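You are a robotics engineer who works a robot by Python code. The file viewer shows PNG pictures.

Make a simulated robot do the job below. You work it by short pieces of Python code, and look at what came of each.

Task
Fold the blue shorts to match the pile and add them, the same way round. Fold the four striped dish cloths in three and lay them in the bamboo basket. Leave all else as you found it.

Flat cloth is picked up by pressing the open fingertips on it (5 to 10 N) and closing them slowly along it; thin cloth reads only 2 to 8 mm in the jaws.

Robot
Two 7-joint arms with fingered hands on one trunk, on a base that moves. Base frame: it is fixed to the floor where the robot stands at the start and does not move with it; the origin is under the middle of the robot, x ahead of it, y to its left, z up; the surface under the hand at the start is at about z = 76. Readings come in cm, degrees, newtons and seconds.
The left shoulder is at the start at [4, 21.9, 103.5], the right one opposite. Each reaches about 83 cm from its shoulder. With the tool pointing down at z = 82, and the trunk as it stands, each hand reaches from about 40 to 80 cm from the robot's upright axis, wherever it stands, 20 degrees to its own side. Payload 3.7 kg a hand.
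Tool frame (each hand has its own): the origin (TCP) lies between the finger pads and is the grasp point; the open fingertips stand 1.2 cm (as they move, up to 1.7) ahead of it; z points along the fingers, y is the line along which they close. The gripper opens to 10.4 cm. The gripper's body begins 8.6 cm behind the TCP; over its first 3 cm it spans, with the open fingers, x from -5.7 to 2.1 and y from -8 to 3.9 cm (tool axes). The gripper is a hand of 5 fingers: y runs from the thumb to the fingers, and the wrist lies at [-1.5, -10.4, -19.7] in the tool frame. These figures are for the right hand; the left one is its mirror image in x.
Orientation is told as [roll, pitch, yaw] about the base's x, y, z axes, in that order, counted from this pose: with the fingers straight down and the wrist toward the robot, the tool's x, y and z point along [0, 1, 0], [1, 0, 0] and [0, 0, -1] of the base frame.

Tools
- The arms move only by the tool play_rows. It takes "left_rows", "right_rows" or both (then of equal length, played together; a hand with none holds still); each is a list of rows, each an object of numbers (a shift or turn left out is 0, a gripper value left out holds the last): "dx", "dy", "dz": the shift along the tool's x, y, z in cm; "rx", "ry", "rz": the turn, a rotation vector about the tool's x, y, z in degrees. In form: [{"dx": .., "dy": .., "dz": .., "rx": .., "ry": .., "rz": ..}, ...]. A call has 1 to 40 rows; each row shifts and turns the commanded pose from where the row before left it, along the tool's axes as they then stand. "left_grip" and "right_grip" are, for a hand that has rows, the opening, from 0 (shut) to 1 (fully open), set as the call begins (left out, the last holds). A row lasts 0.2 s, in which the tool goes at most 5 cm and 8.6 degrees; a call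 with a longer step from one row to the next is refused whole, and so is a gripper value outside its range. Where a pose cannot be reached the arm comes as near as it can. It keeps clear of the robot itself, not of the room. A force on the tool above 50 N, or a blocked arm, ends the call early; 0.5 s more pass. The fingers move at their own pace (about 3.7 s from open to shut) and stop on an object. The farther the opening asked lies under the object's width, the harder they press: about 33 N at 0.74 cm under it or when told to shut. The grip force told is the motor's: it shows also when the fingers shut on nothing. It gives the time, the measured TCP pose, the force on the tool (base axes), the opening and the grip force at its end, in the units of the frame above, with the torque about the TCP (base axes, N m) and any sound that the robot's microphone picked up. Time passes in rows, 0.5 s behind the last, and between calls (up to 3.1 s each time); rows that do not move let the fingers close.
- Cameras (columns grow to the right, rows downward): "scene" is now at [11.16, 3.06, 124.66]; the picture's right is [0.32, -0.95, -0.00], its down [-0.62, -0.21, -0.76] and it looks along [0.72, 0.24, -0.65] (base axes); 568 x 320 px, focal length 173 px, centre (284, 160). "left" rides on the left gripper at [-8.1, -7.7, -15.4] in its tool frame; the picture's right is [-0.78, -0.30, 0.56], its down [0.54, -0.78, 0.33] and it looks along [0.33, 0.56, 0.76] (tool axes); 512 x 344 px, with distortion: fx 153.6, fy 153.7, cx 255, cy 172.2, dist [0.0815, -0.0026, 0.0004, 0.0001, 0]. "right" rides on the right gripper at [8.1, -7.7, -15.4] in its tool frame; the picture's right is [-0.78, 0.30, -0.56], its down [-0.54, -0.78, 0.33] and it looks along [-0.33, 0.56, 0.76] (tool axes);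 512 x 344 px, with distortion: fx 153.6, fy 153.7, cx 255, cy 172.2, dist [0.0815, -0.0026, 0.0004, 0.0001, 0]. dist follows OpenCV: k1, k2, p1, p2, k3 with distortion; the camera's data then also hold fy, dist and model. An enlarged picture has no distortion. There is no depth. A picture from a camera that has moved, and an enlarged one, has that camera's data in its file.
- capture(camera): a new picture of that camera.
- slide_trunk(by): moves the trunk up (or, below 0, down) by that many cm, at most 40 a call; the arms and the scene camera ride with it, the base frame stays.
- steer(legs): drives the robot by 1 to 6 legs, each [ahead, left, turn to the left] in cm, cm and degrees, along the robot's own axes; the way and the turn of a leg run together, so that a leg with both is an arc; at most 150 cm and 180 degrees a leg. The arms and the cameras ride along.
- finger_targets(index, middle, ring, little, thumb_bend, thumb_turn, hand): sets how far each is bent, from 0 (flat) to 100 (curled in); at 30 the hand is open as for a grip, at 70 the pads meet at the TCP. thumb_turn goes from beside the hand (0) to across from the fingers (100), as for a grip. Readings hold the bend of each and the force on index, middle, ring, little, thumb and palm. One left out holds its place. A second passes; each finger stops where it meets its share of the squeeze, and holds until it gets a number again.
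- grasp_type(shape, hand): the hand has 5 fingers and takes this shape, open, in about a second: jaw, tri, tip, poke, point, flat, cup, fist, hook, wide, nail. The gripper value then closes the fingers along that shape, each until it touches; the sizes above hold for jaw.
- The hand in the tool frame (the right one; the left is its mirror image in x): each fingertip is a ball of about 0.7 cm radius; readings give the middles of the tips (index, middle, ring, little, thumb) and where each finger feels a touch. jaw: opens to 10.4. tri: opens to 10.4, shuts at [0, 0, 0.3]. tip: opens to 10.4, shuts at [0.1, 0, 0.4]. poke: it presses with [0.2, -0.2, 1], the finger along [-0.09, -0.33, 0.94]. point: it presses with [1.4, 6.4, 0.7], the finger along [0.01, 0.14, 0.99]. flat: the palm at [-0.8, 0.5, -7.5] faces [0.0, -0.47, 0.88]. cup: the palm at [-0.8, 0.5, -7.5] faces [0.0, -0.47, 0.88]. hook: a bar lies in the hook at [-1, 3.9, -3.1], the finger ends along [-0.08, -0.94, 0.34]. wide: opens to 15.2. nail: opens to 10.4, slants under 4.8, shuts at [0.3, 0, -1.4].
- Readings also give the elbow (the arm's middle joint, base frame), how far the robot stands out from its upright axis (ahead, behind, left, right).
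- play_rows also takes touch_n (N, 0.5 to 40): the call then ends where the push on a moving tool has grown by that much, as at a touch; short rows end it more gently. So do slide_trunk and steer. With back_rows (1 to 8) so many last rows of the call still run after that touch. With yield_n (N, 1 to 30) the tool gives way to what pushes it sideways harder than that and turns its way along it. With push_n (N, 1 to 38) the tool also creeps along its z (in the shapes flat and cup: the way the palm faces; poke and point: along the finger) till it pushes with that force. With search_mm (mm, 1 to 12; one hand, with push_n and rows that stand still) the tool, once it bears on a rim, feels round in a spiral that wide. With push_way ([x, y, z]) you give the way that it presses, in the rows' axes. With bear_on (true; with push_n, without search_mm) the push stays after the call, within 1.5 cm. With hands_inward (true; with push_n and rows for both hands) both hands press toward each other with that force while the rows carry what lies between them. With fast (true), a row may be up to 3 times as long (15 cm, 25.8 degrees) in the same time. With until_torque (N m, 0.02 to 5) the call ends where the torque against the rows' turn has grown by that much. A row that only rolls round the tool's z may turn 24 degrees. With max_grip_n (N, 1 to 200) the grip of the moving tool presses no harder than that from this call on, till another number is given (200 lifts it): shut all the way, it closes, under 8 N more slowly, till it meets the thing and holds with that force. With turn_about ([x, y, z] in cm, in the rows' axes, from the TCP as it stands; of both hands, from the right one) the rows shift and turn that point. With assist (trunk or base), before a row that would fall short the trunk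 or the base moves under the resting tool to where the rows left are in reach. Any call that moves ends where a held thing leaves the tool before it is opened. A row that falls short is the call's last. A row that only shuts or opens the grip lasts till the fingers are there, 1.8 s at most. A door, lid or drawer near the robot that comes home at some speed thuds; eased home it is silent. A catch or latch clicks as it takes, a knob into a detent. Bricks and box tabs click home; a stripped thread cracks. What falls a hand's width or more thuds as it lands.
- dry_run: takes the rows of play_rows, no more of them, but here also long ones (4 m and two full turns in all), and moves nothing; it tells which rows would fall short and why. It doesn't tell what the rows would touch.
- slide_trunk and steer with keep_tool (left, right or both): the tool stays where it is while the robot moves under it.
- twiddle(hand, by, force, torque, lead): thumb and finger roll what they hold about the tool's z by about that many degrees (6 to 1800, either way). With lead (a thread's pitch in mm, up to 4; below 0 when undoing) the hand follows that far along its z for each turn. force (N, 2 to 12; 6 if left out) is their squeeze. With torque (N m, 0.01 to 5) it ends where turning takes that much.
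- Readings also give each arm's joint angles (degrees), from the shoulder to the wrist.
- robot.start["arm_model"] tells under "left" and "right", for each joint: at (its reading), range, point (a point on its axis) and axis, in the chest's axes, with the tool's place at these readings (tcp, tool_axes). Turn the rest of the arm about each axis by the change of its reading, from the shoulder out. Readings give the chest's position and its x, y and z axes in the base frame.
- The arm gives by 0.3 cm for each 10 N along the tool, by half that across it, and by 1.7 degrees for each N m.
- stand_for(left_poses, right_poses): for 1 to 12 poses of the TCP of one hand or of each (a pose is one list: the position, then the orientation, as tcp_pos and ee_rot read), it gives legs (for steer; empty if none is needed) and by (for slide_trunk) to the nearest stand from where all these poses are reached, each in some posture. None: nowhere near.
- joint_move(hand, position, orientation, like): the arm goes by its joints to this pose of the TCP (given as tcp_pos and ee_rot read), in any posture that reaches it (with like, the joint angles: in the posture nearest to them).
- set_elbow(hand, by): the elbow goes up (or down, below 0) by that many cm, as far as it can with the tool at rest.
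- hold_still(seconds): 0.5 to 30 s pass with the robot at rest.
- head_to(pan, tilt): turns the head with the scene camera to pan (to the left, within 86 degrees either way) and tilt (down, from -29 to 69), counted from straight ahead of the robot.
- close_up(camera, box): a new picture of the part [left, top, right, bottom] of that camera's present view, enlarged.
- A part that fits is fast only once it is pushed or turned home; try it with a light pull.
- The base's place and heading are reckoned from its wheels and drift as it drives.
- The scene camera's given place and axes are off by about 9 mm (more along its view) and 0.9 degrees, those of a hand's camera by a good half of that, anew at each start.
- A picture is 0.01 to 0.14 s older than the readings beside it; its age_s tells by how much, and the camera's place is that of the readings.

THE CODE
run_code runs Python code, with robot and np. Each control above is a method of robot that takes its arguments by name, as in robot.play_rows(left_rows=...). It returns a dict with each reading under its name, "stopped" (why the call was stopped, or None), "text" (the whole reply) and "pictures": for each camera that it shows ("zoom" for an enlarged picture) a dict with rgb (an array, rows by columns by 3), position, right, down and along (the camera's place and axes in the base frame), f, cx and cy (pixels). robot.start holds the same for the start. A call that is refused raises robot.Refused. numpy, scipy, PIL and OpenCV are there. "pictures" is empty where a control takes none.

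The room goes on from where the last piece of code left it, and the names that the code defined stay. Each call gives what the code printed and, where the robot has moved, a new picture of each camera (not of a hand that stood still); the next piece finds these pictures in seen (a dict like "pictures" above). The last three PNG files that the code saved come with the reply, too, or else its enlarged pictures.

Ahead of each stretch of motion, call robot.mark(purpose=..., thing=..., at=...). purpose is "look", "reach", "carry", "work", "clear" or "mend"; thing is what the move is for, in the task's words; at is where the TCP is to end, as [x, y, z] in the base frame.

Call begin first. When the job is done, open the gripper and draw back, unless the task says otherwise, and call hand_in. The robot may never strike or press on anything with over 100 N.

Request:
begin()

```text
The code runs in /workdir/runs/start0.
t: 0.0
left_tcp_pos: [52.14, 22.6, 90.87]
left_ee_rot: [0.1, -0.3, 0.1]
left_wrist_force: [0.0, 0.0, 0.0]
left_wrist_torque: [0.0, 0.0, 0.0]
left_grip_width: 10.36
left_grasp_force: 0.0
left_shape: jaw
left_bend: [30.0, 30.0, 30.0, 30.0, 30.0, 97.0]
left_finger forces: [0.0, 0.0, 0.0, 0.1, 0.0, 0.0]
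left_fingertips: [[-0.63, 5.83, 0.36], [1.08, 5.88, 0.47], [2.83, 6.0, 0.05], [4.33, 5.7, -1.87], [-0.03, -5.91, 0.21]]
left_joint angles: [67.0, 46.3, -45.3, 110.4, 52.9, -96.8, 45.8]
left_elbow: [25.68, 43.9, 95.88]
right_tcp_pos: [49.35, -17.15, 94.5]
right_ee_rot: [-0.1, -0.5, -0.1]
right_wrist_force: [0.0, 0.0, 0.0]
right_wrist_torque: [0.0, 0.0, 0.0]
right_grip_width: 10.36
right_grasp_force: 0.1
right_shape: jaw
right_bend: [30.0, 30.0, 30.0, 30.0, 30.0, 97.0]
right_finger forces: [0.1, 0.0, 0.0, 0.1, 0.0, 0.0]
right_fingertips: [[0.54, 5.82, 0.26], [-1.11, 5.84, 0.37], [-2.7, 5.87, 0.01], [-4.24, 5.66, -1.93], [0.02, -5.88, 0.17]]
right_joint angles: [80.1, 43.1, -55.9, 114.8, -121.0, 101.1, -121.7]
right_elbow: [28.09, -42.4, 100.49]
trunk travel left (down, up): [-27.2, 19.9]
robot x, y, heading: [-0.11, 0.37, 0.0]
stands out: [60.0, 41.0, 52.0, 50.0]
chest position: [0.2, 0.01, 103.46]
chest axes: [[1.0, 0.0, -0.0018], [0.0, 1.0, -0.0002], [0.0018, 0.0002, 1.0]]
head pan, tilt: [18.8, 40.5]
at 0 s; pictures: scene, right, left
```

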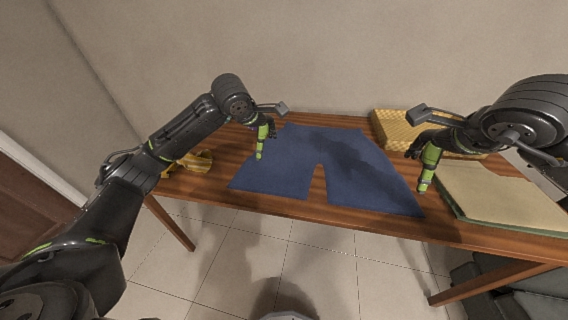

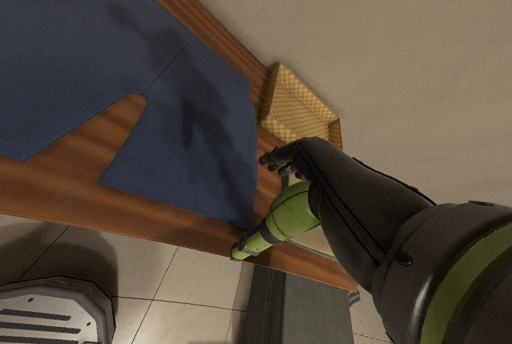

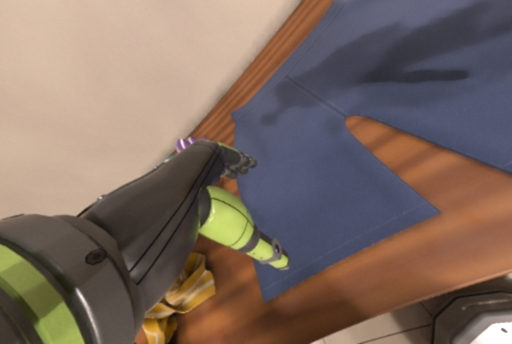

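```python
import numpy as np, cv2, json
from PIL import Image
print(robot.start.keys())
for k,v in robot.start['pictures'].items():
    print(k,{a:(b if a!='rgb' else b.shape) for a,b in v.items()})
print(robot.start['arm_model'])
r=robot.close_up(camera='scene',box=[120,80,300,220]); Image.fromarray(r['pictures']['zoom']['rgb']).save('z1.png')
print({a:(b if a!='rgb' else b.shape) for a,b in r['pictures']['zoom'].items()})
r=robot.close_up(camera='scene',box=[210,100,440,235]); Image.fromarray(r['pictures']['zoom']['rgb']).save('z2.png')
r=robot.close_up(camera='scene',box=[360,90,568,260]); Image.fromarray(r['pictures']['zoom']['rgb']).save('z3.png')
```

```text
dict_keys(['stopped', 'text', 't', 'left_tcp_pos', 'left_ee_rot', 'left_wrist_force', 'left_wrist_torque', 'left_grip_width', 'left_grasp_force', 'left_shape', 'left_bend', 'left_finger forces', 'left_fingertips', 'left_joint angles', 'left_elbow', 'right_tcp_pos', 'right_ee_rot', 'right_wrist_force', 'right_wrist_torque', 'right_grip_width', 'right_grasp_force', 'right_shape', 'right_bend', 'right_finger forces', 'right_fingertips', 'right_joint angles', 'right_elbow', 'trunk travel left (down, up)', 'robot x, y, heading', 'stands out', 'chest position', 'chest axes', 'head pan, tilt', 'pictures', 'arm_model'])
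scene {'position': array([ 11.16,   3.06, 124.66]), 'right': array([ 3.219e-01, -9.468e-01, -4.000e-04]), 'down': array([-0.616 , -0.2092, -0.7594]), 'along': array([ 0.7189,  0.2447, -0.6506]), 'f': 172.7, 'cx': 284.0, 'cy': 160.0, 'age_s': 0.074, 'rgb': (320, 568, 3)}
right {'position': array([ 41.45,  -8.96, 109.83]), 'right': array([ 0.2907, -0.7766,  0.5589]), 'down': array([-0.7753, -0.5334, -0.3382]), 'along': array([ 0.5608, -0.335 , -0.7571]), 'f': 153.6, 'cx': 255.0, 'cy': 172.2, 'fy': 153.7, 'dist': array([ 0.0815, -0.0026,  0.0004,  0.0001,  0.    ]), 'model': 'radial', 'age_s': 0.09, 'rgb': (344, 512, 3)}
left {'position': array([ 44.42,  14.36, 106.28]), 'right': array([-0.2935, -0.7744, -0.5605]), 'down': array([-0.776 ,  0.5354, -0.3333]), 'along': array([ 0.5582,  0.3371, -0.7582]), 'f': 153.6, 'cx': 255.0, 'cy': 172.2, 'fy': 153.7, 'dist': array([ 0.0815, -0.0026,  0.0004,  0.0001,  0.    ]), 'model': 'radial', 'age_s': 0.094, 'rgb': (344, 512, 3)}
{'left': {'at': [67.04, 46.27, -45.32, 110.41, 52.87, -96.83, 45.82], 'range': [[-66.0, 170.0], [-23.0, 147.0], [-147.0, 147.0], [2.0, 144.0], [-164.0, 164.0], [-115.0, 115.0], [-172.0, 172.0]], 'point': [[3.81, 15.04, 0.07], [3.81, 21.89, 0.07], [9.88, 28.77, -2.48], [25.51, 43.83, -7.54], [31.7, 38.16, -2.92], [41.21, 23.97, 7.31], [44.56, 23.99, 2.94]], 'axis': [[0.0, -1.0, -0.0002], [0.3884, -0.0002, 0.9215], [-0.637, -0.7226, 0.2683], [0.192, -0.4859, -0.8527], [-0.4775, 0.7128, -0.5137], [-0.5677, -0.6965, -0.4388], [-0.609, -0.0032, 0.7931]], 'slides': [False, False, False, False, False, False, False], 'tcp': [51.84, 22.54, -12.33], 'tool_axes': [[-0.0016, 1.0, 0.0029], [1.0, 0.0015, 0.0091], [0.0091, 0.0029, -1.0]]}, 'right': {'at': [80.14, 43.06, -55.89, 114.77, -120.99, 101.09, -121.66], 'range': [[-66.0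, 170.0], [-23.0, 147.0], [-147.0, 147.0], [2.0, 144.0], [-164.0, 164.0], [-115.0, 115.0], [-172.0, 172.0]], 'point': [[3.81, -15.08, 0.06], [3.81, -21.94, 0.06], [10.67, -28.43, -1.12], [27.96, -42.38, -2.96], [32.53, -35.29, 1.57], [38.32, -18.66, 10.87], [41.68, -18.66, 6.52]], 'axis': [[0.0, -1.0, -0.0002], [-0.1696, 0.0002, -0.9855], [0.7201, -0.6827, -0.124], [-0.2369, -0.4099, 0.8808], [0.2904, 0.8353, 0.4668], [-0.6728, 0.5252, -0.5212], [0.6119, -0.001, -0.7909]], 'slides': [False, False, False, False, False, False, False], 'tcp': [49.01, -17.18, -8.72], 'tool_axes': [[0.0009, 1.0, -0.0006], [0.9999, -0.0009, 0.0127], [0.0127, -0.0006, -0.9999]]}}
{'position': array([ 11.16,   3.06, 124.66]), 'right': array([ 3.219e-01, -9.468e-01, -4.000e-04]), 'down': array([-0.616 , -0.2092, -0.7594]), 'along': array([ 0.7189,  0.2447, -0.6506]), 'f': 394.8, 'cx': 453.1, 'cy': 182.9, 'age_s': 0.074, 'rgb': (320, 568, 3)}
at 0 s; pictures: z1.png, z2.png, z3.png
```

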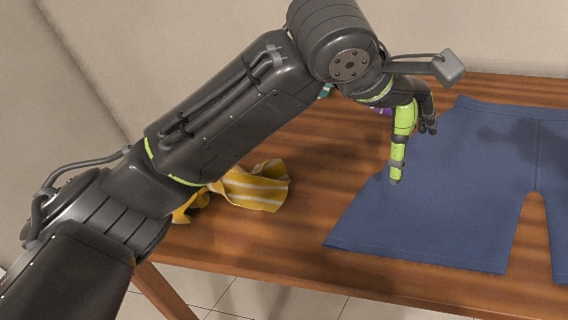

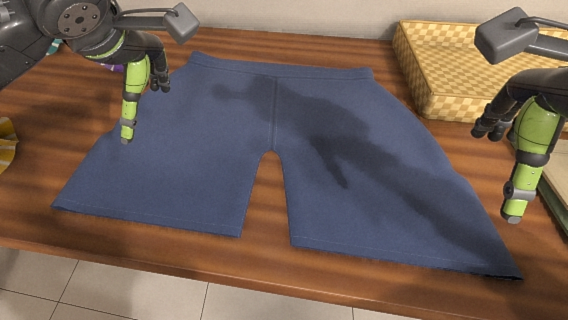

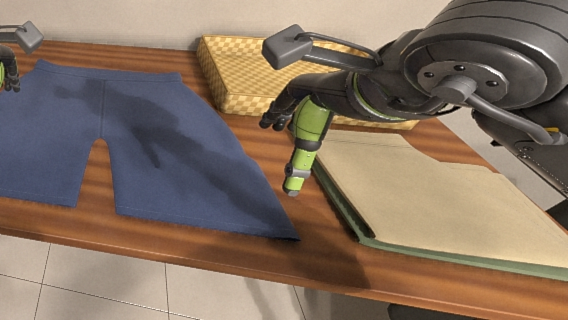

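```python
def proj(p,P):
    P=np.asarray(P,float); d=P-p['position']
    x=d@p['right'];y=d@p['down'];z=d@p['along']
    z=np.where(z<1e-3,np.nan,z)
    a=x/z;b=y/z
    if 'dist' in p and p['dist'] is not None:
        k1,k2,p1,p2,k3=p['dist'];r2=a*a+b*b;g=1+k1*r2+k2*r2*r2+k3*r2**3
        a,b=a*g+2*p1*a*b+p2*(r2+2*a*a), b*g+p1*(r2+2*b*b)+2*p2*a*b
        a=np.where(r2>9,np.nan,a)
    return np.stack([p['f']*a+p['cx'],p.get('fy',p['f'])*b+p['cy']],-1)
def ray(p,u,v):
    a=(u-p['cx'])/p['f'];b=(v-p['cy'])/p.get('fy',p['f'])
    if 'dist' in p and p['dist'] is not None:
        a,b=cv2.undistortPoints(np.array([[[a,b]]],float),np.eye(3),np.array(p['dist'],float))[0,0]
    d=a*p['right']+b*p['down']+p['along'];return d/np.linalg.norm(d)
def bp(p,u,v,z=76.):
    d=ray(p,u,v);return p['position']+d*(z-p['position'][2])/d[2]
def tri(obs):
    A=np.zeros((3,3));b=np.zeros(3)
    for p,u,v in obs:
        d=ray(p,u,v);M=np.eye(3)-np.outer(d,d);A+=M;b+=M@p['position']
    X=np.linalg.solve(A,b)
    return X,[float(np.linalg.norm(np.cross(X-p['position'],ray(p,u,v)))) for p,u,v in obs]
def zoom(cam,box):
    return robot.close_up(camera=cam,box=[float(b) for b in box])['pictures']['zoom']
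def ortho(pics,xr,yr,z=76.,s=8,grid=10,name=None):
    xs=np.arange(xr[1],xr[0],-1/s);ys=np.arange(yr[1],yr[0],-1/s)
    X,Y=np.meshgrid(xs,ys,indexing='ij');P=np.stack([X,Y,np.full_like(X,z)],-1)
    out=np.zeros(X.shape+(3,),np.uint8)
    for p in pics:
        uv=proj(p,P);h,w=p['rgb'].shape[:2]
        ok=(uv[...,0]>=0.5)&(uv[...,0]<w-1)&(uv[...,1]>=0.5)&(uv[...,1]<h-1)
        uv=np.nan_to_num(uv,nan=-10)-0.5
        im=cv2.remap(p['rgb'],uv[...,0].astype(np.float32),uv[...,1].astype(np.float32),cv2.INTER_CUBIC,borderMode=cv2.BORDER_REPLICATE)
        out[ok]=im[ok]
    raw=out.copy()
    if grid:
        ov=out.copy()
        for x in np.arange(np.ceil(xr[0]/grid)*grid,xr[1],grid):
            r=int(round((xr[1]-x)*s));cv2.line(ov,(0,r),(out.shape[1],r),(255,255,255),1)
        for y in np.arange(np.ceil(yr[0]/grid)*grid,yr[1],grid):
            c=int(round((yr[1]-y)*s));cv2.line(ov,(c,0),(c,out.shape[0]),(255,255,255),1)
        out=cv2.addWeighted(ov,0.3,out,0.7,0)
        for x in np.arange(np.ceil(xr[0]/grid)*grid,xr[1],grid):
            r=int(round((xr[1]-x)*s));cv2.putText(out,'%g'%x,(2,r-2),0,0.42,(0,255,255),1)
        for y in np.arange(np.ceil(yr[0]/grid)*grid,yr[1],grid):
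            c=int(round((yr[1]-y)*s));cv2.putText(out,'%g'%y,(c+2,12),0,0.42,(0,255,255),1)
    if name: Image.fromarray(out).save(name)
    return raw
def tiles(cam,xr,yr,z=76.,mag=4):
    p=robot.capture(camera=cam)['pictures'][cam]
    h,w=p['rgb'].shape[:2]
    xs=np.linspace(*xr,40);ys=np.linspace(*yr,40)
    X,Y=np.meshgrid(xs,ys);uv=proj(p,np.stack([X,Y,np.full_like(X,z)],-1)).reshape(-1,2)
    uv=uv[~np.isnan(uv).any(1)]
    uv=uv[(uv[:,0]>=0)&(uv[:,0]<w)&(uv[:,1]>=0)&(uv[:,1]<h)]
    out=[p]
    if len(uv)==0: return out
    tw,th=w/mag,h/mag
    u0,v0=np.maximum(uv.min(0)-2,0);u1,v1=np.minimum(uv.max(0)+2,[w,h])
    nu=max(1,int(np.ceil((u1-u0)/(tw*0.92))));nv=max(1,int(np.ceil((v1-v0)/(th*0.92))))
    for cu in (np.linspace(u0+tw/2,u1-tw/2,nu) if nu>1 else [(u0+u1)/2]):
        for cv in (np.linspace(v0+th/2,v1-th/2,nv) if nv>1 else [(v0+v1)/2]):
            l=np.clip(cu-tw/2,0,w-tw);t=np.clip(cv-th/2,0,h-th)
            if ((uv[:,0]>=l)&(uv[:,0]<=l+tw)&(uv[:,1]>=t)&(uv[:,1]<=t+th)).any():
                out.append(zoom(cam,[l,t,l+tw,t+th]))
    return out
import time
t0=time.time()
T0=tiles('scene',(25,105),(-85,90))
print(len(T0),time.time()-t0)
ortho(T0,(25,105),(-85,90),s=8,name='o1.png')
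TR=tiles('right',(25,105),(-85,40),mag=3); ortho(TR,(25,105),(-85,90),s=8,name='o2.png')
TL=tiles('left',(25,105),(-20,90),mag=3); ortho(TL,(25,105),(-85,90),s=8,name='o3.png')
print(time.time()-t0)
```

```text
12 2.9598348140716553
17.47204875946045
at 0 s; pictures: o1.png, o2.png, o3.png
```

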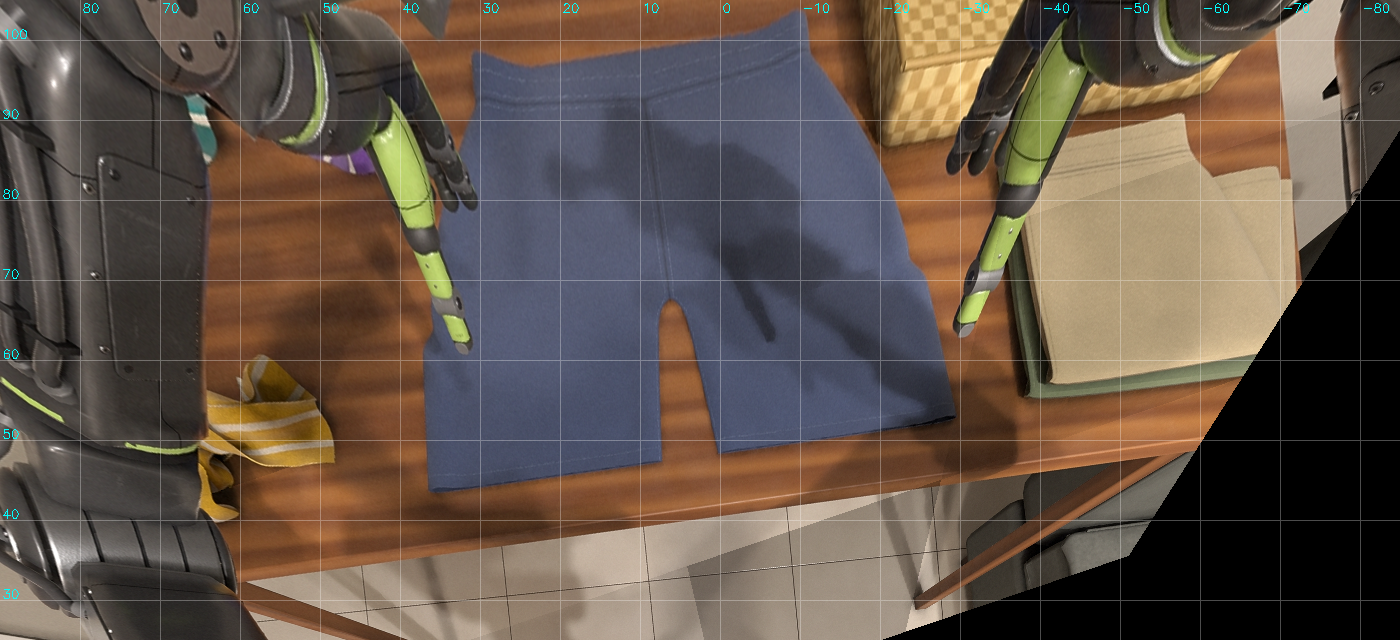

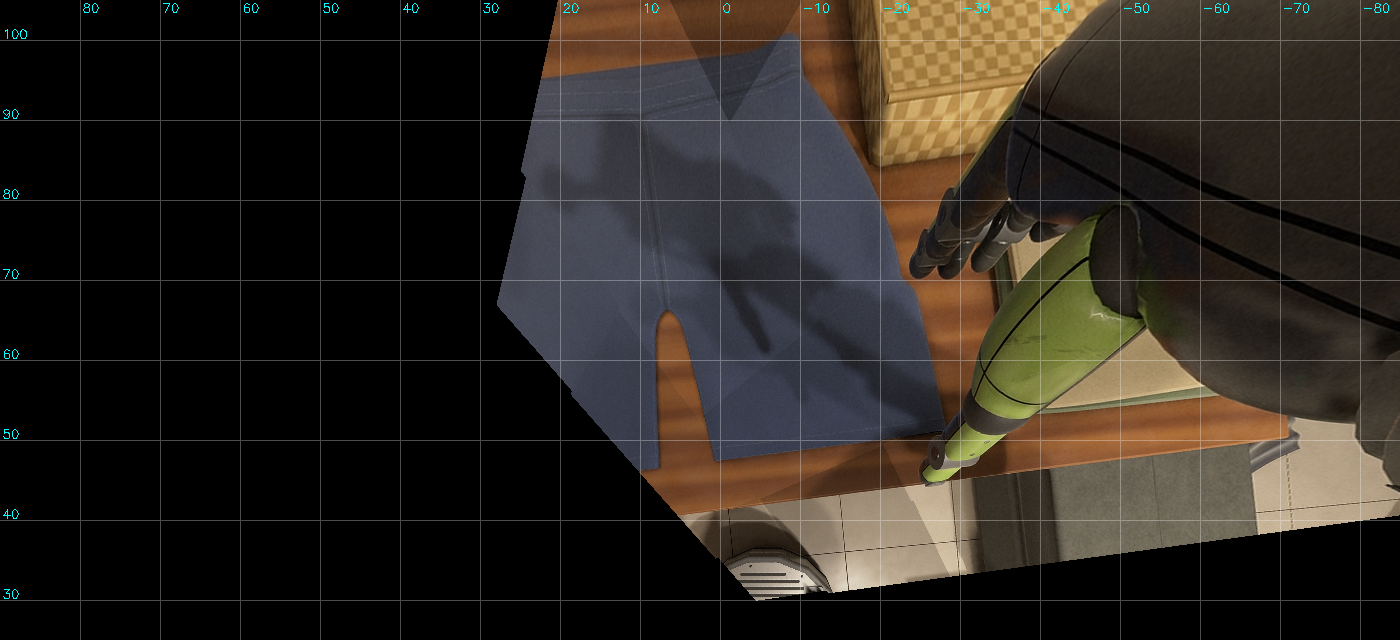

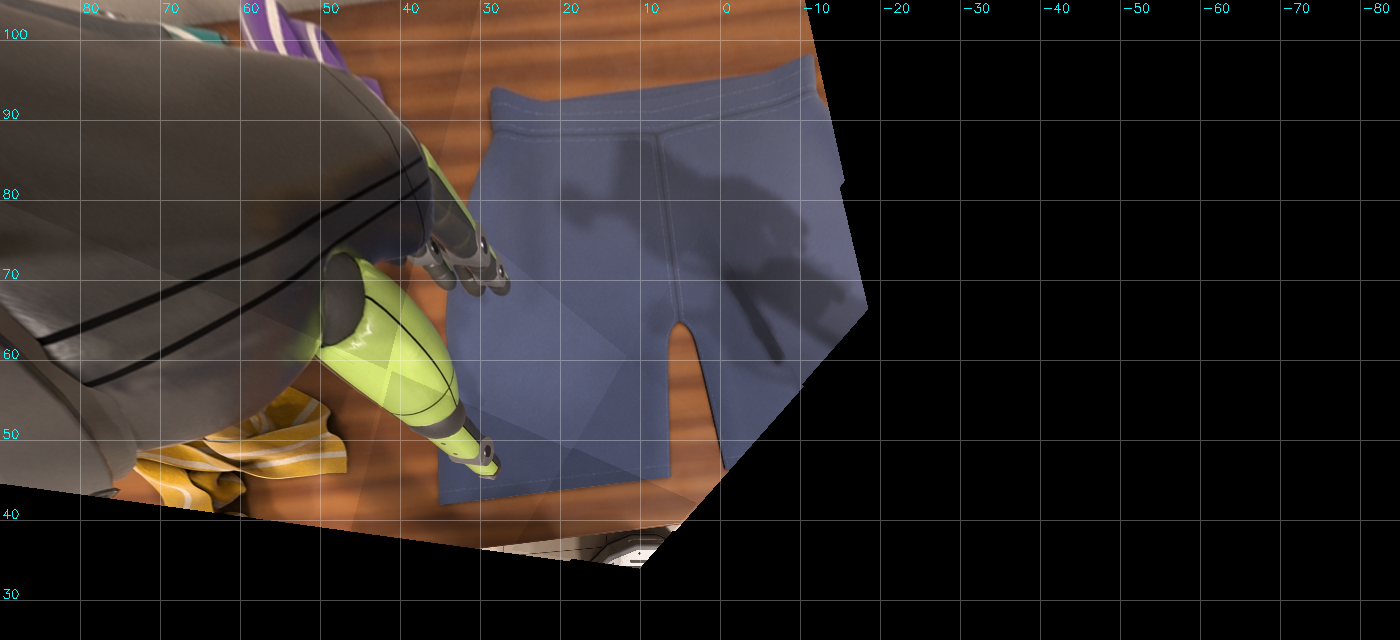

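```python
def big(cam,box,name,k=2,n=(2,2)):
    l,t,r,b=box;rows=[]
    for j in range(n[1]):
        row=[]
        for i in range(n[0]):
            row.append(zoom(cam,[l+(r-l)*i/n[0],t+(b-t)*j/n[1],l+(r-l)*(i+1)/n[0],t+(b-t)*(j+1)/n[1]])['rgb'])
        rows.append(np.hstack(row))
    im=np.vstack(rows);Image.fromarray(im).save(name);return im
big('scene',[408,145,568,235],'z1.png')
big('right',[250,150,400,270],'z2.png');
ortho(T0,(45,125),(-85,-10),z=78,s=12,name='o1.png');
```

```text
at 0 s; pictures: z1.png, z2.png, o1.png
```

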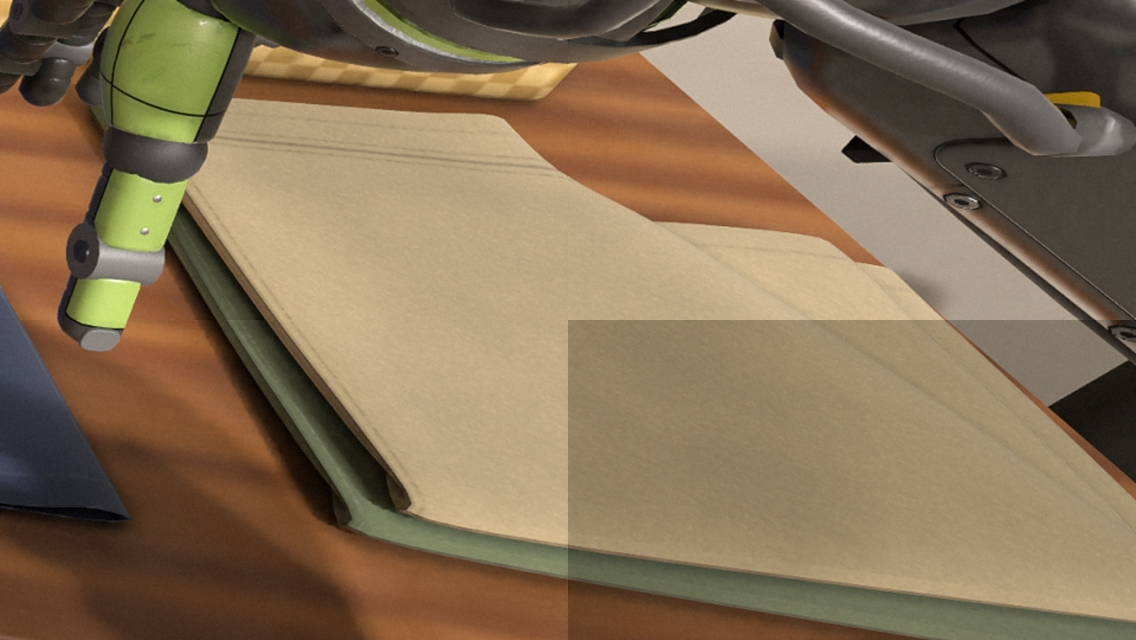

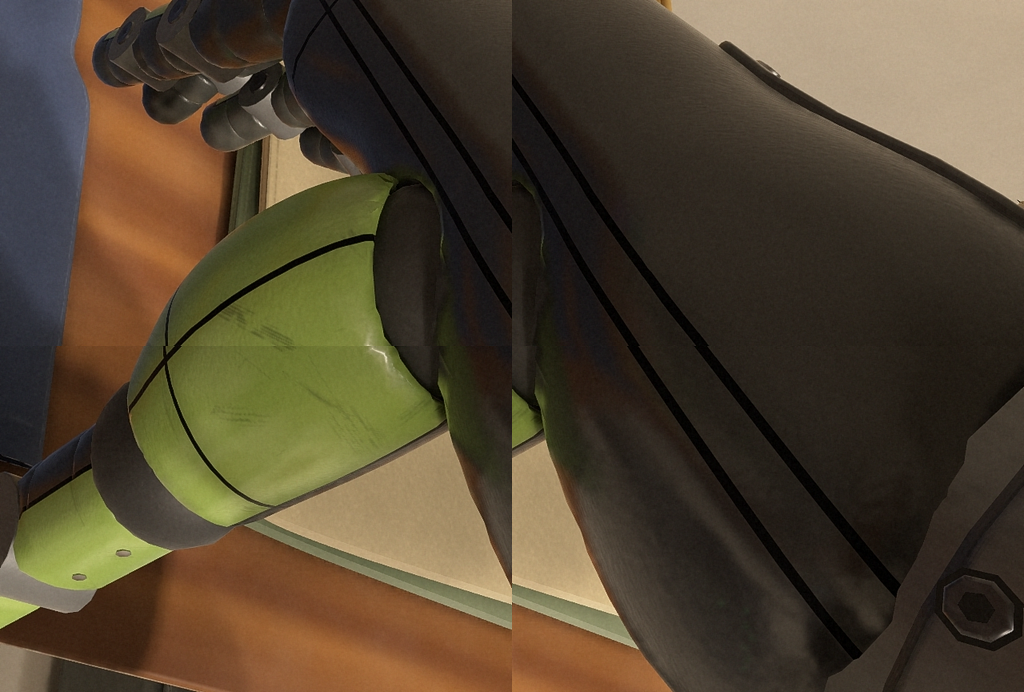

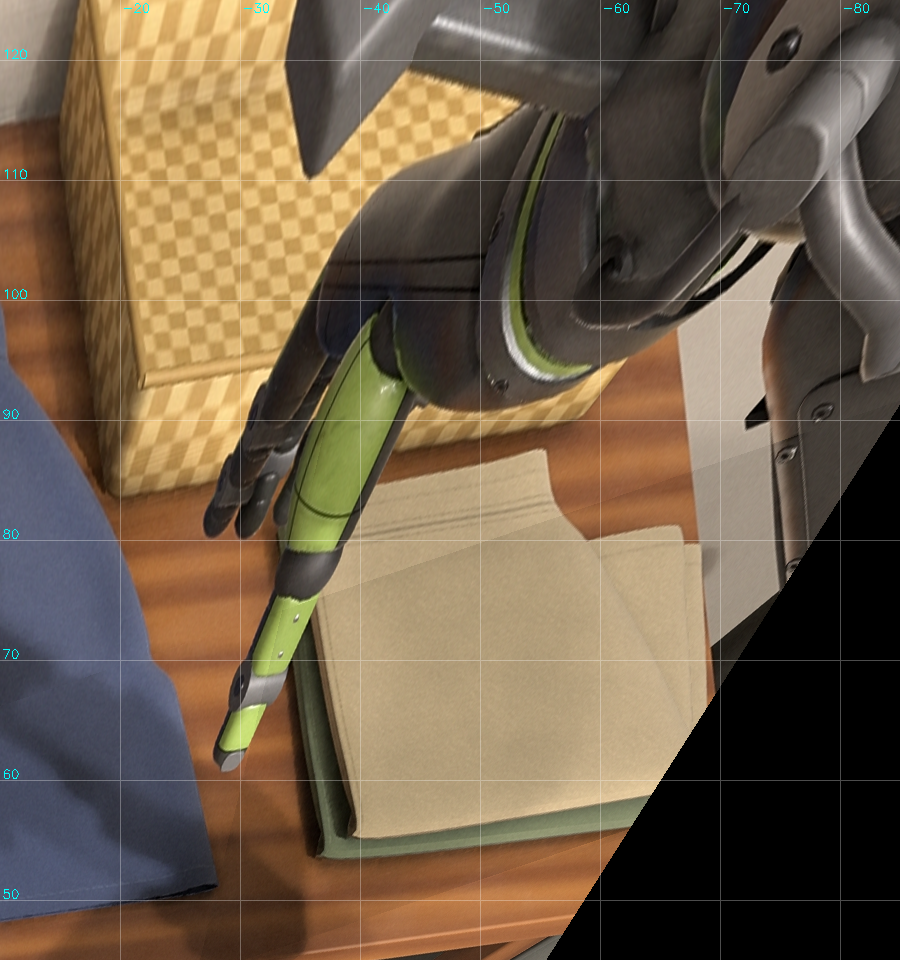

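```python
robot.mark(purpose='look',thing='pile, blue shorts and dish cloths',at=[49.3,-17.1,112.5])
r=robot.slide_trunk(by=18)
r=robot.head_to(pan=0,tilt=52)
print(r['text'])
T1=tiles('scene',(20,125),(-85,100),mag=4)
ortho(T1,(20,125),(-85,100),s=7,name='o1.png');
```

```text
t: 4.0
left_tcp_pos: [52.17, 22.6, 108.91]
left_ee_rot: [0.1, -0.3, 0.1]
left_wrist_force: [-0.1, 0.0, 0.3]
left_wrist_torque: [0.0, 0.0, -0.01]
left_grip_width: 10.36
left_grasp_force: 0.1
left_shape: jaw
left_bend: [30.0, 30.0, 30.0, 30.0, 30.0, 97.0]
left_finger forces: [0.0, 0.0, 0.0, 0.0, 0.0, 0.1]
left_fingertips: [[-0.63, 5.83, 0.36], [1.08, 5.88, 0.47], [2.83, 6.0, 0.05], [4.33, 5.7, -1.87], [-0.03, -5.91, 0.21]]
left_joint angles: [67.0, 46.6, -45.5, 110.8, 53.0, -96.6, 46.1]
left_elbow: [25.59, 43.98, 114.09]
right_tcp_pos: [49.41, -17.13, 112.48]
right_ee_rot: [-0.1, -0.5, 0.0]
right_wrist_force: [0.0, 0.0, -0.1]
right_wrist_torque: [0.0, -0.01, -0.01]
right_grip_width: 10.36
right_grasp_force: 0.1
right_shape: jaw
right_bend: [30.0, 30.0, 30.0, 30.0, 30.0, 97.0]
right_finger forces: [0.0, 0.1, 0.1, 0.1, 0.1, 0.0]
right_fingertips: [[0.54, 5.82, 0.26], [-1.11, 5.84, 0.37], [-2.7, 5.87, 0.01], [-4.24, 5.66, -1.93], [0.02, -5.88, 0.17]]
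right_joint angles: [79.8, 43.1, -55.7, 115.0, -121.2, 101.1, -121.6]
right_elbow: [28.1, -42.4, 118.49]
trunk travel left (down, up): [-45.2, 1.9]
robot x, y, heading: [-0.11, 0.37, 0.0]
stands out: [60.0, 30.0, 52.0, 50.0]
chest position: [0.34, 0.04, 121.65]
chest axes: [[1.0, 0.0, -0.0027], [0.0, 1.0, -0.0002], [0.0027, 0.0002, 1.0]]
head pan, tilt: [0.0, 51.9]
at 4 s; pictures: scene, right, left, o1.png
```

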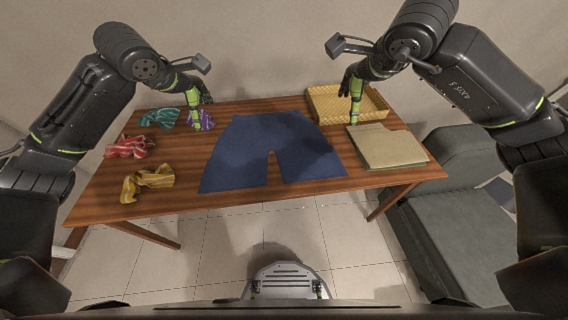

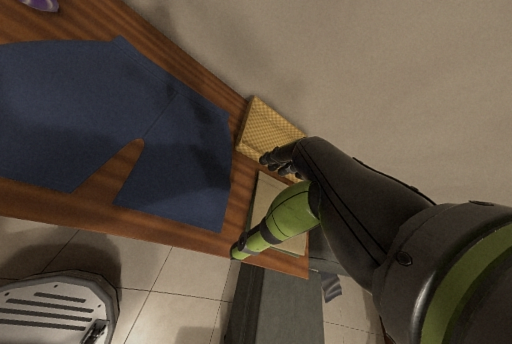

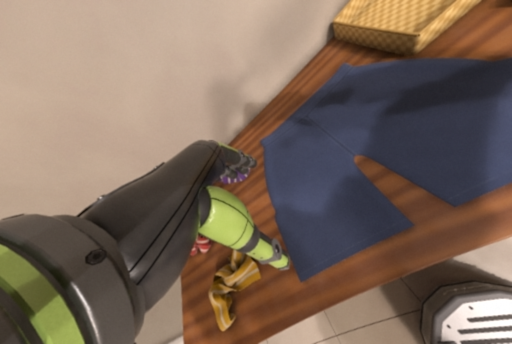

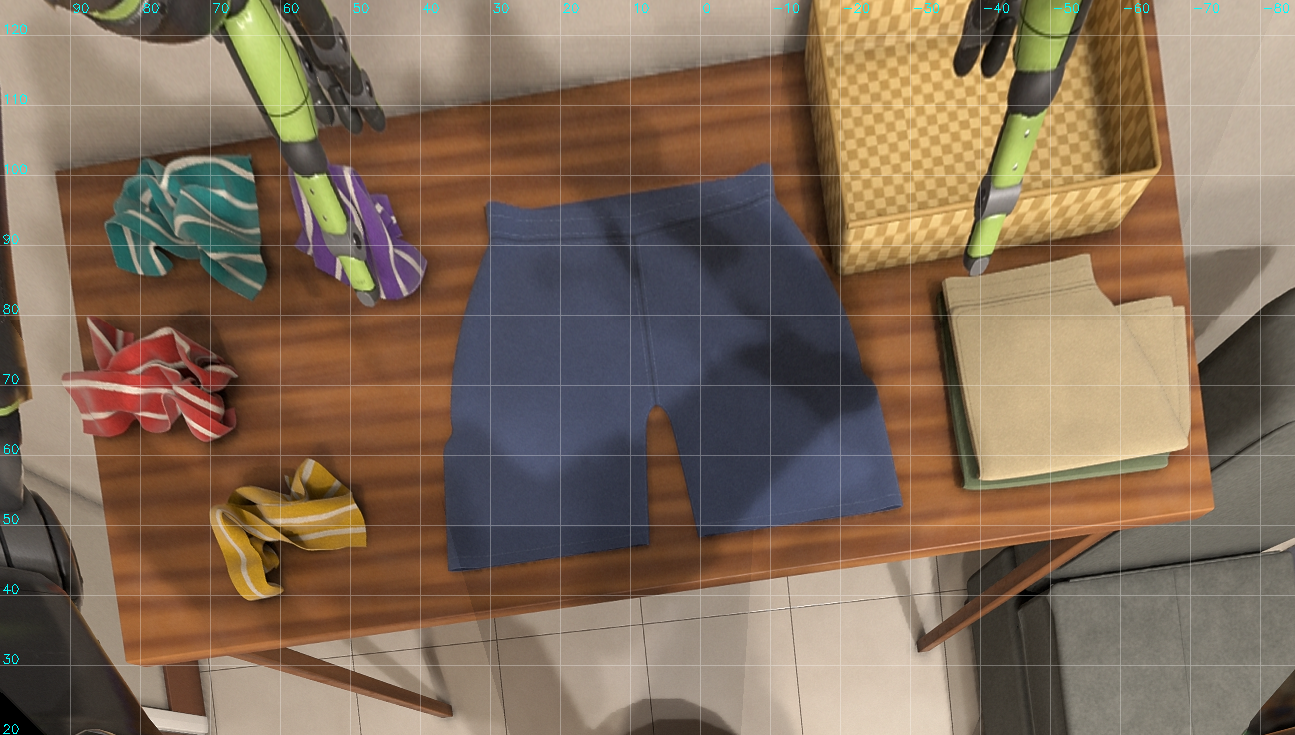

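```python
TR1=tiles('right',(35,110),(-75,40),mag=3); TL1=tiles('left',(35,110),(-35,70),mag=3)
def bluemask(im):
    im=cv2.GaussianBlur(im,(0,0),1.5).astype(float); return (im[...,2]-im[...,0]>-3)&(im[...,2]-im[...,1]>1.5)&(im.sum(-1)>40)
feat={'A':((95,30),(1,1)),'B':((100.5,-10),(1,-0.7)),'D':((43.3,36),(-1,0.9)),'E':((47,7.3),(-0.8,-1)),'F':((48,0.2),(-1,0.7)),'G':((52,-28.3),(-0.8,-1))}
sets={'s0':T0,'s1':T1,'r0':TR,'r1':TR1,'l0':TL,'l1':TL1}
OBS=[];rows=[]
for sn,T in sets.items():
    row=[]
    for fn,(c,d) in feat.items():
        s=16;xr=(c[0]-6,c[0]+6);yr=(c[1]-6,c[1]+6)
        im=ortho(T,xr,yr,z=76.4,s=s,grid=0);m=bluemask(im)
        m=cv2.morphologyEx(m.astype(np.uint8),cv2.MORPH_OPEN,np.ones((3,3)))
        n,lab,st,_=cv2.connectedComponentsWithStats(m)
        if n>1:
            k=1+np.argmax(st[1:,4]);rr,cc=np.nonzero(lab==k);x=xr[1]-rr/s;y=yr[1]-cc/s
            sc=x*d[0]+y*d[1];i=sc>sc.max()-0.08;P=np.array([x[i].mean(),y[i].mean(),76.4])
            OBS.append((sn,fn,proj(T[0],P),P));cv2.circle(im,(int(cc[i].mean()),int(rr[i].mean())),3,(255,0,0),-1)
        cv2.putText(im,sn+fn,(2,14),0,0.5,(255,255,0),1);row.append(im)
    rows.append(np.hstack(row))
Image.fromarray(np.vstack(rows)).save('z1.png')
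big('scene',[335,112,441,178],'z2.png');
big('scene',[95,98,225,208],'z3.png',n=(2,3));
```

```text
at 4 s; pictures: z1.png, z2.png, z3.png
```

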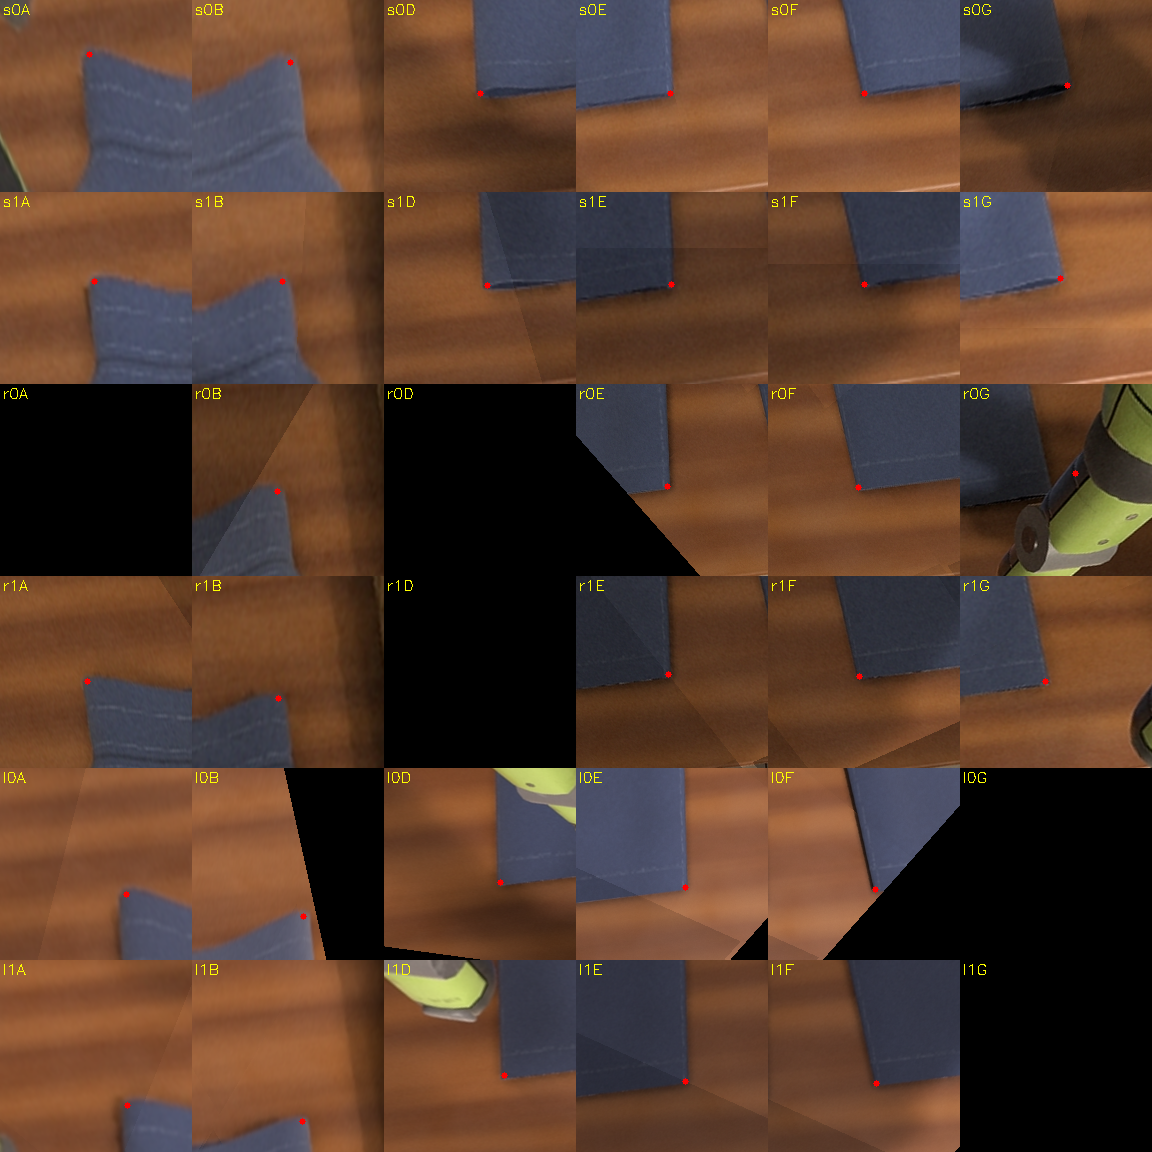

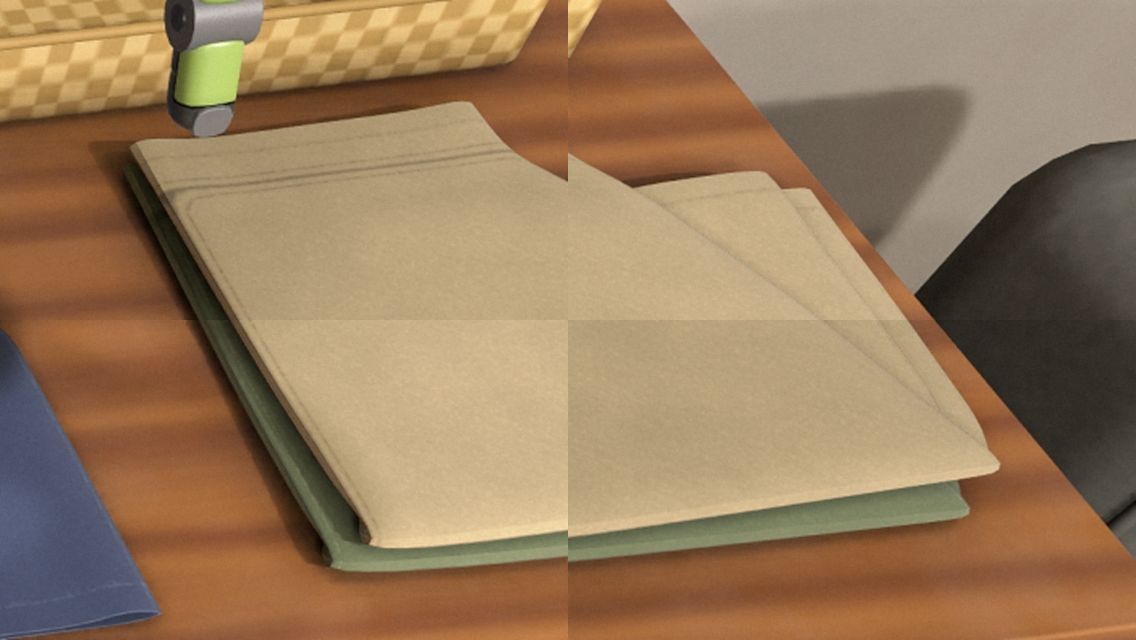

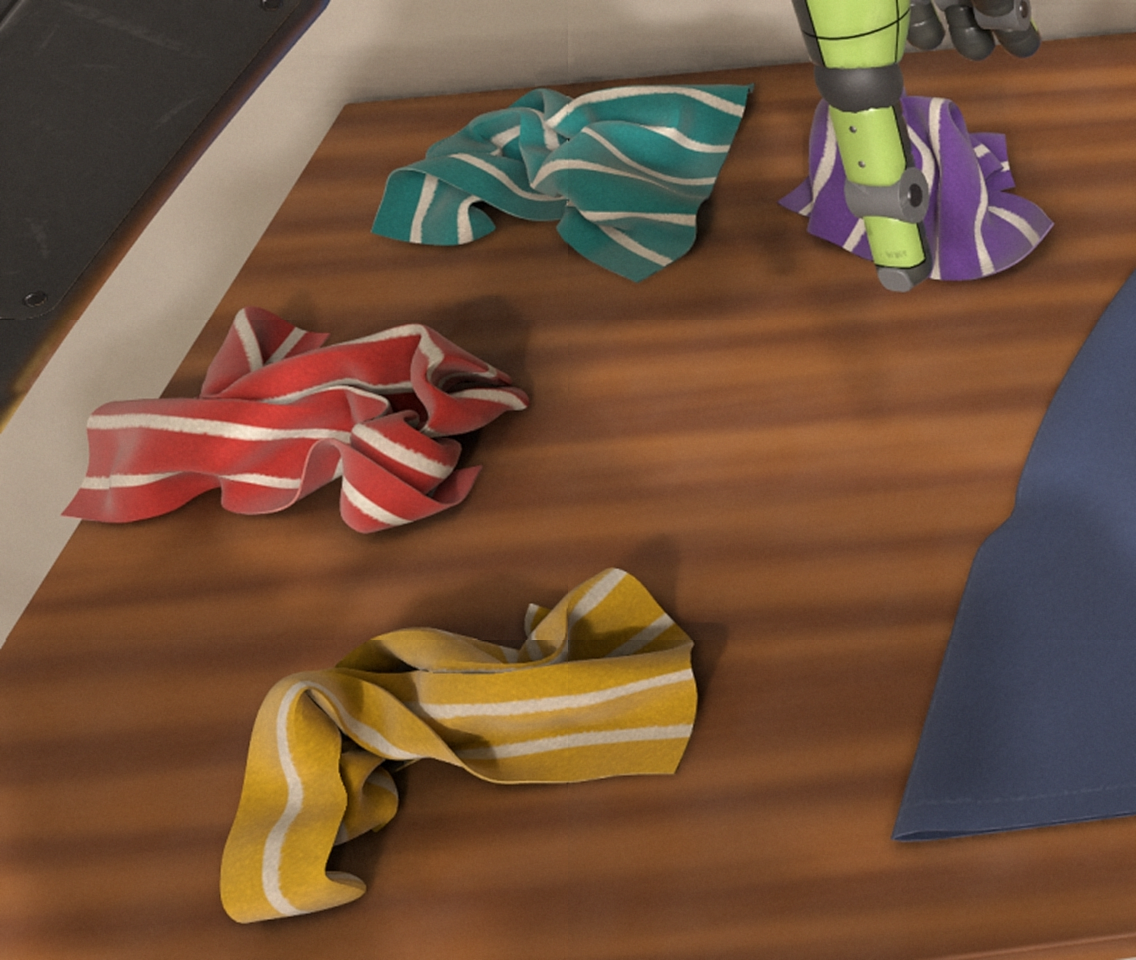

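```python
from scipy.spatial.transform import Rotation as Rot
from scipy.optimize import least_squares
OBS=[o for o in OBS if (o[0],o[1])!=('r0','G')]
CAL={'s':np.zeros(6),'r':np.zeros(6),'l':np.zeros(6)}
def fixcam(p,e):
    q=dict(p);C=np.stack([p['right'],p['down'],p['along']],1)
    q['position']=p['position']+C@e[:3];C2=C@Rot.from_rotvec(np.radians(e[3:])).as_matrix()
    q['right'],q['down'],q['along']=C2.T;return q
fns=list(feat)
def res(x):
    e={'s':x[:6],'r':x[6:12],'l':x[12:18]};P=x[18:].reshape(-1,3);out=[]
    for sn,fn,uv,_ in OBS:
        q=fixcam(sets[sn][0],e[sn[0]]);out+=list((proj(q,P[fns.index(fn)])-uv)/(0.4))
    out+=list(x[:3]/[.5,.5,.8])+list(x[3:6]/.55)
    for k in (6,12): out+=list(x[k:k+3]/.4)+list(x[k+3:k+6]/.4)
    out+=list((P[2:,2]-P[2:,2].mean())/0.1)+list((P[:2,2]-P[2:,2].mean()-0.5)/0.4)+[(P[2:,2].mean()-76.3)/0.6]
    return np.array(out)
x0=np.r_[np.zeros(18),np.array([[*feat[f][0],76.4] for f in fns]).ravel()]
sol=least_squares(res,x0);np.set_printoptions(precision=2,suppress=True,linewidth=150)
print(sol.x[:18].reshape(3,6));print(dict(zip(fns,sol.x[18:].reshape(-1,3))));print(np.abs(sol.fun[:2*len(OBS)]).max(),sol.fun[:2*len(OBS)].std())
CAL={'s':sol.x[:6],'r':sol.x[6:12],'l':sol.x[12:18]}
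PT=dict(zip(fns,sol.x[18:].reshape(-1,3)))
def FX(T,c): return [fixcam(p,CAL[c]) for p in T]
# check on hands
out=[]
for h in ('left','right'):
    pass
R0=np.array([[0,1,0],[1,0,0],[0,0,-1.]]).T
def rpy2R(o): return Rot.from_euler('xyz',o,degrees=True).as_matrix()@R0
def R2rpy(R): return Rot.from_matrix(R@R0.T).as_euler('xyz',degrees=True)
S=r
def pose(h,s=None):
    s=s or S;return np.array(s[h+'_tcp_pos'],float),rpy2R(s[h+'_ee_rot'])
def tipsw(h,s=None):
    s=s or S;p,R=pose(h,s);return p+np.array(s[h+'_fingertips'])@R.T
for h in ('left','right'):
    tp=tipsw(h)
    for cam,T in (('scene',T1),(h,TL1 if h=='left' else TR1)):
        for ids in ([0,1,2],[4]):
            c=proj(T[0],tp[ids].mean(0));w=47 if cam=='scene' else 85;hh=w*T[0]['rgb'].shape[0]/T[0]['rgb'].shape[1]
            z=zoom(cam,[c[0]-w/2,c[1]-hh/2,c[0]+w/2,c[1]+hh/2]);im=z['rgb'].copy()
            for q,col in ((z,(255,0,0)),(fixcam(z,CAL[cam[0]]),(0,255,255))):
                for t in tp:
                    uv=proj(q,t);rad=0.7*q['f']/((t-q['position'])@q['along'])
                    cv2.circle(im,(int(uv[0]),int(uv[1])),int(rad),col,1)
            out.append(cv2.resize(im,(400,240)))
Image.fromarray(np.vstack([np.hstack(out[:4]),np.hstack(out[4:])])).save('z1.png')
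ortho(FX(T1,'s'),(20,125),(-85,100),s=7,name='o1.png');
```

```text
[[ 0.48  0.21  0.81 -0.74 -0.27  0.74]
 [-0.02  0.26 -0.04 -0.64 -0.21 -0.23]
 [-0.27  0.01  0.21  0.06 -0.52 -0.1 ]]
{'A': array([91.13, 28.25, 78.09]), 'B': array([96.17, -9.66, 77.38]), 'D': array([42.5 , 34.89, 76.9 ]), 'E': array([45.93,  7.09, 76.84]), 'F': array([46.82,  0.17, 76.8 ]), 'G': array([ 50.49, -27.68,  76.9 ])}
1.157807499235446 0.4450557393509852
at 4 s; pictures: z1.png, o1.png
```

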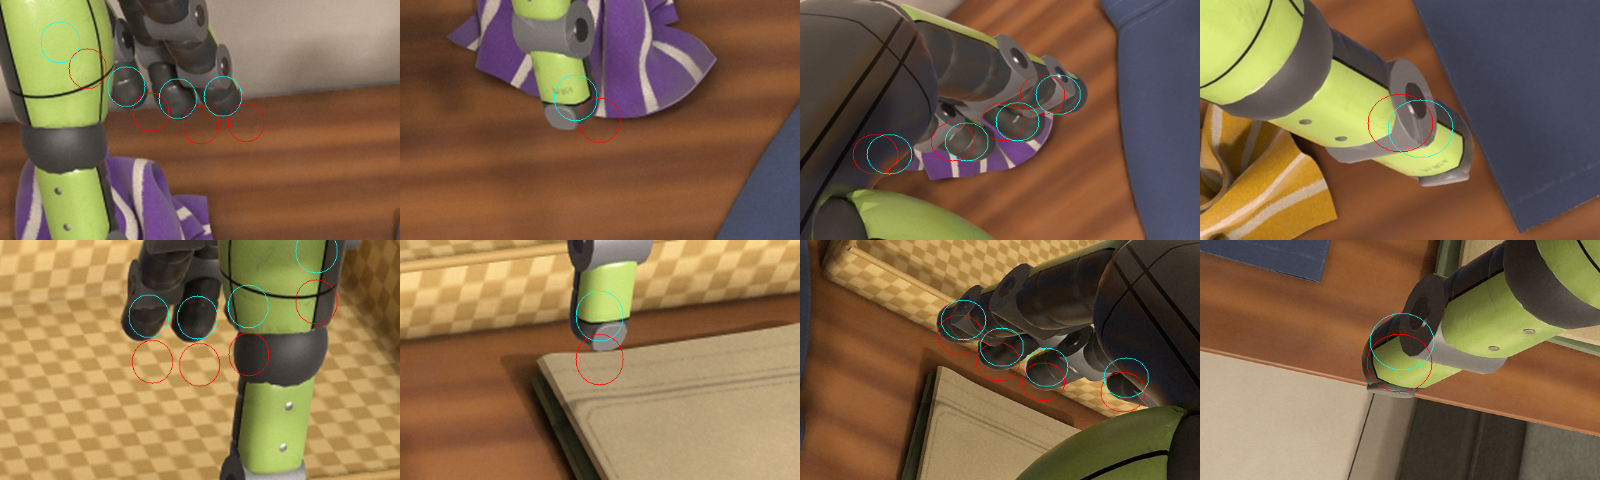

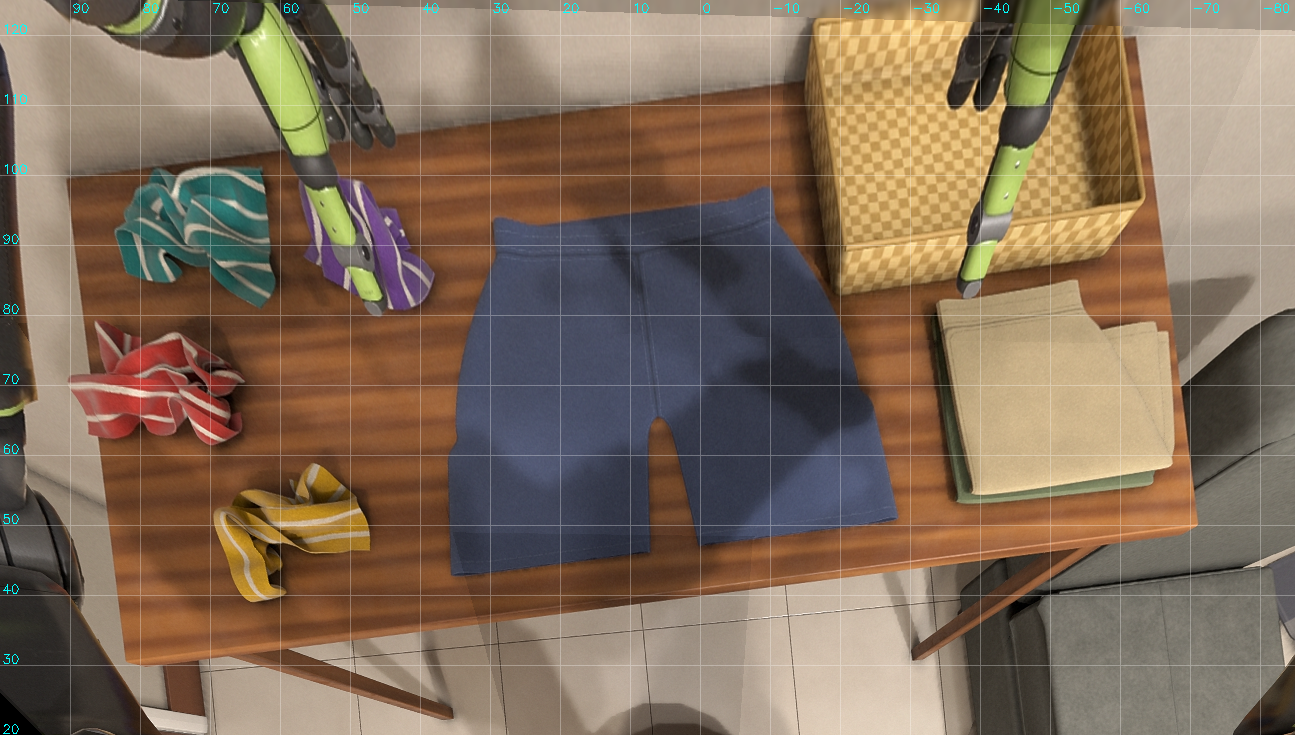

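```python
a=ortho(FX(T0,'s'),(45,90),(-72,-27),z=80,s=14,grid=5,name='o1.png')
a=ortho(FX(T1,'s'),(45,90),(-72,-27),z=80,s=14,grid=5,name='o2.png')
a=ortho(FX(TR1,'r'),(45,90),(-72,-27),z=80,s=14,grid=5,name='o3.png')
Image.fromarray(np.hstack([np.array(Image.open(f'o{i}.png')) for i in (1,2,3)])).save('z1.png')
import os
for i in (1,2,3): os.remove(f'o{i}.png')
```

```text
at 4 s; pictures: z1.png
```

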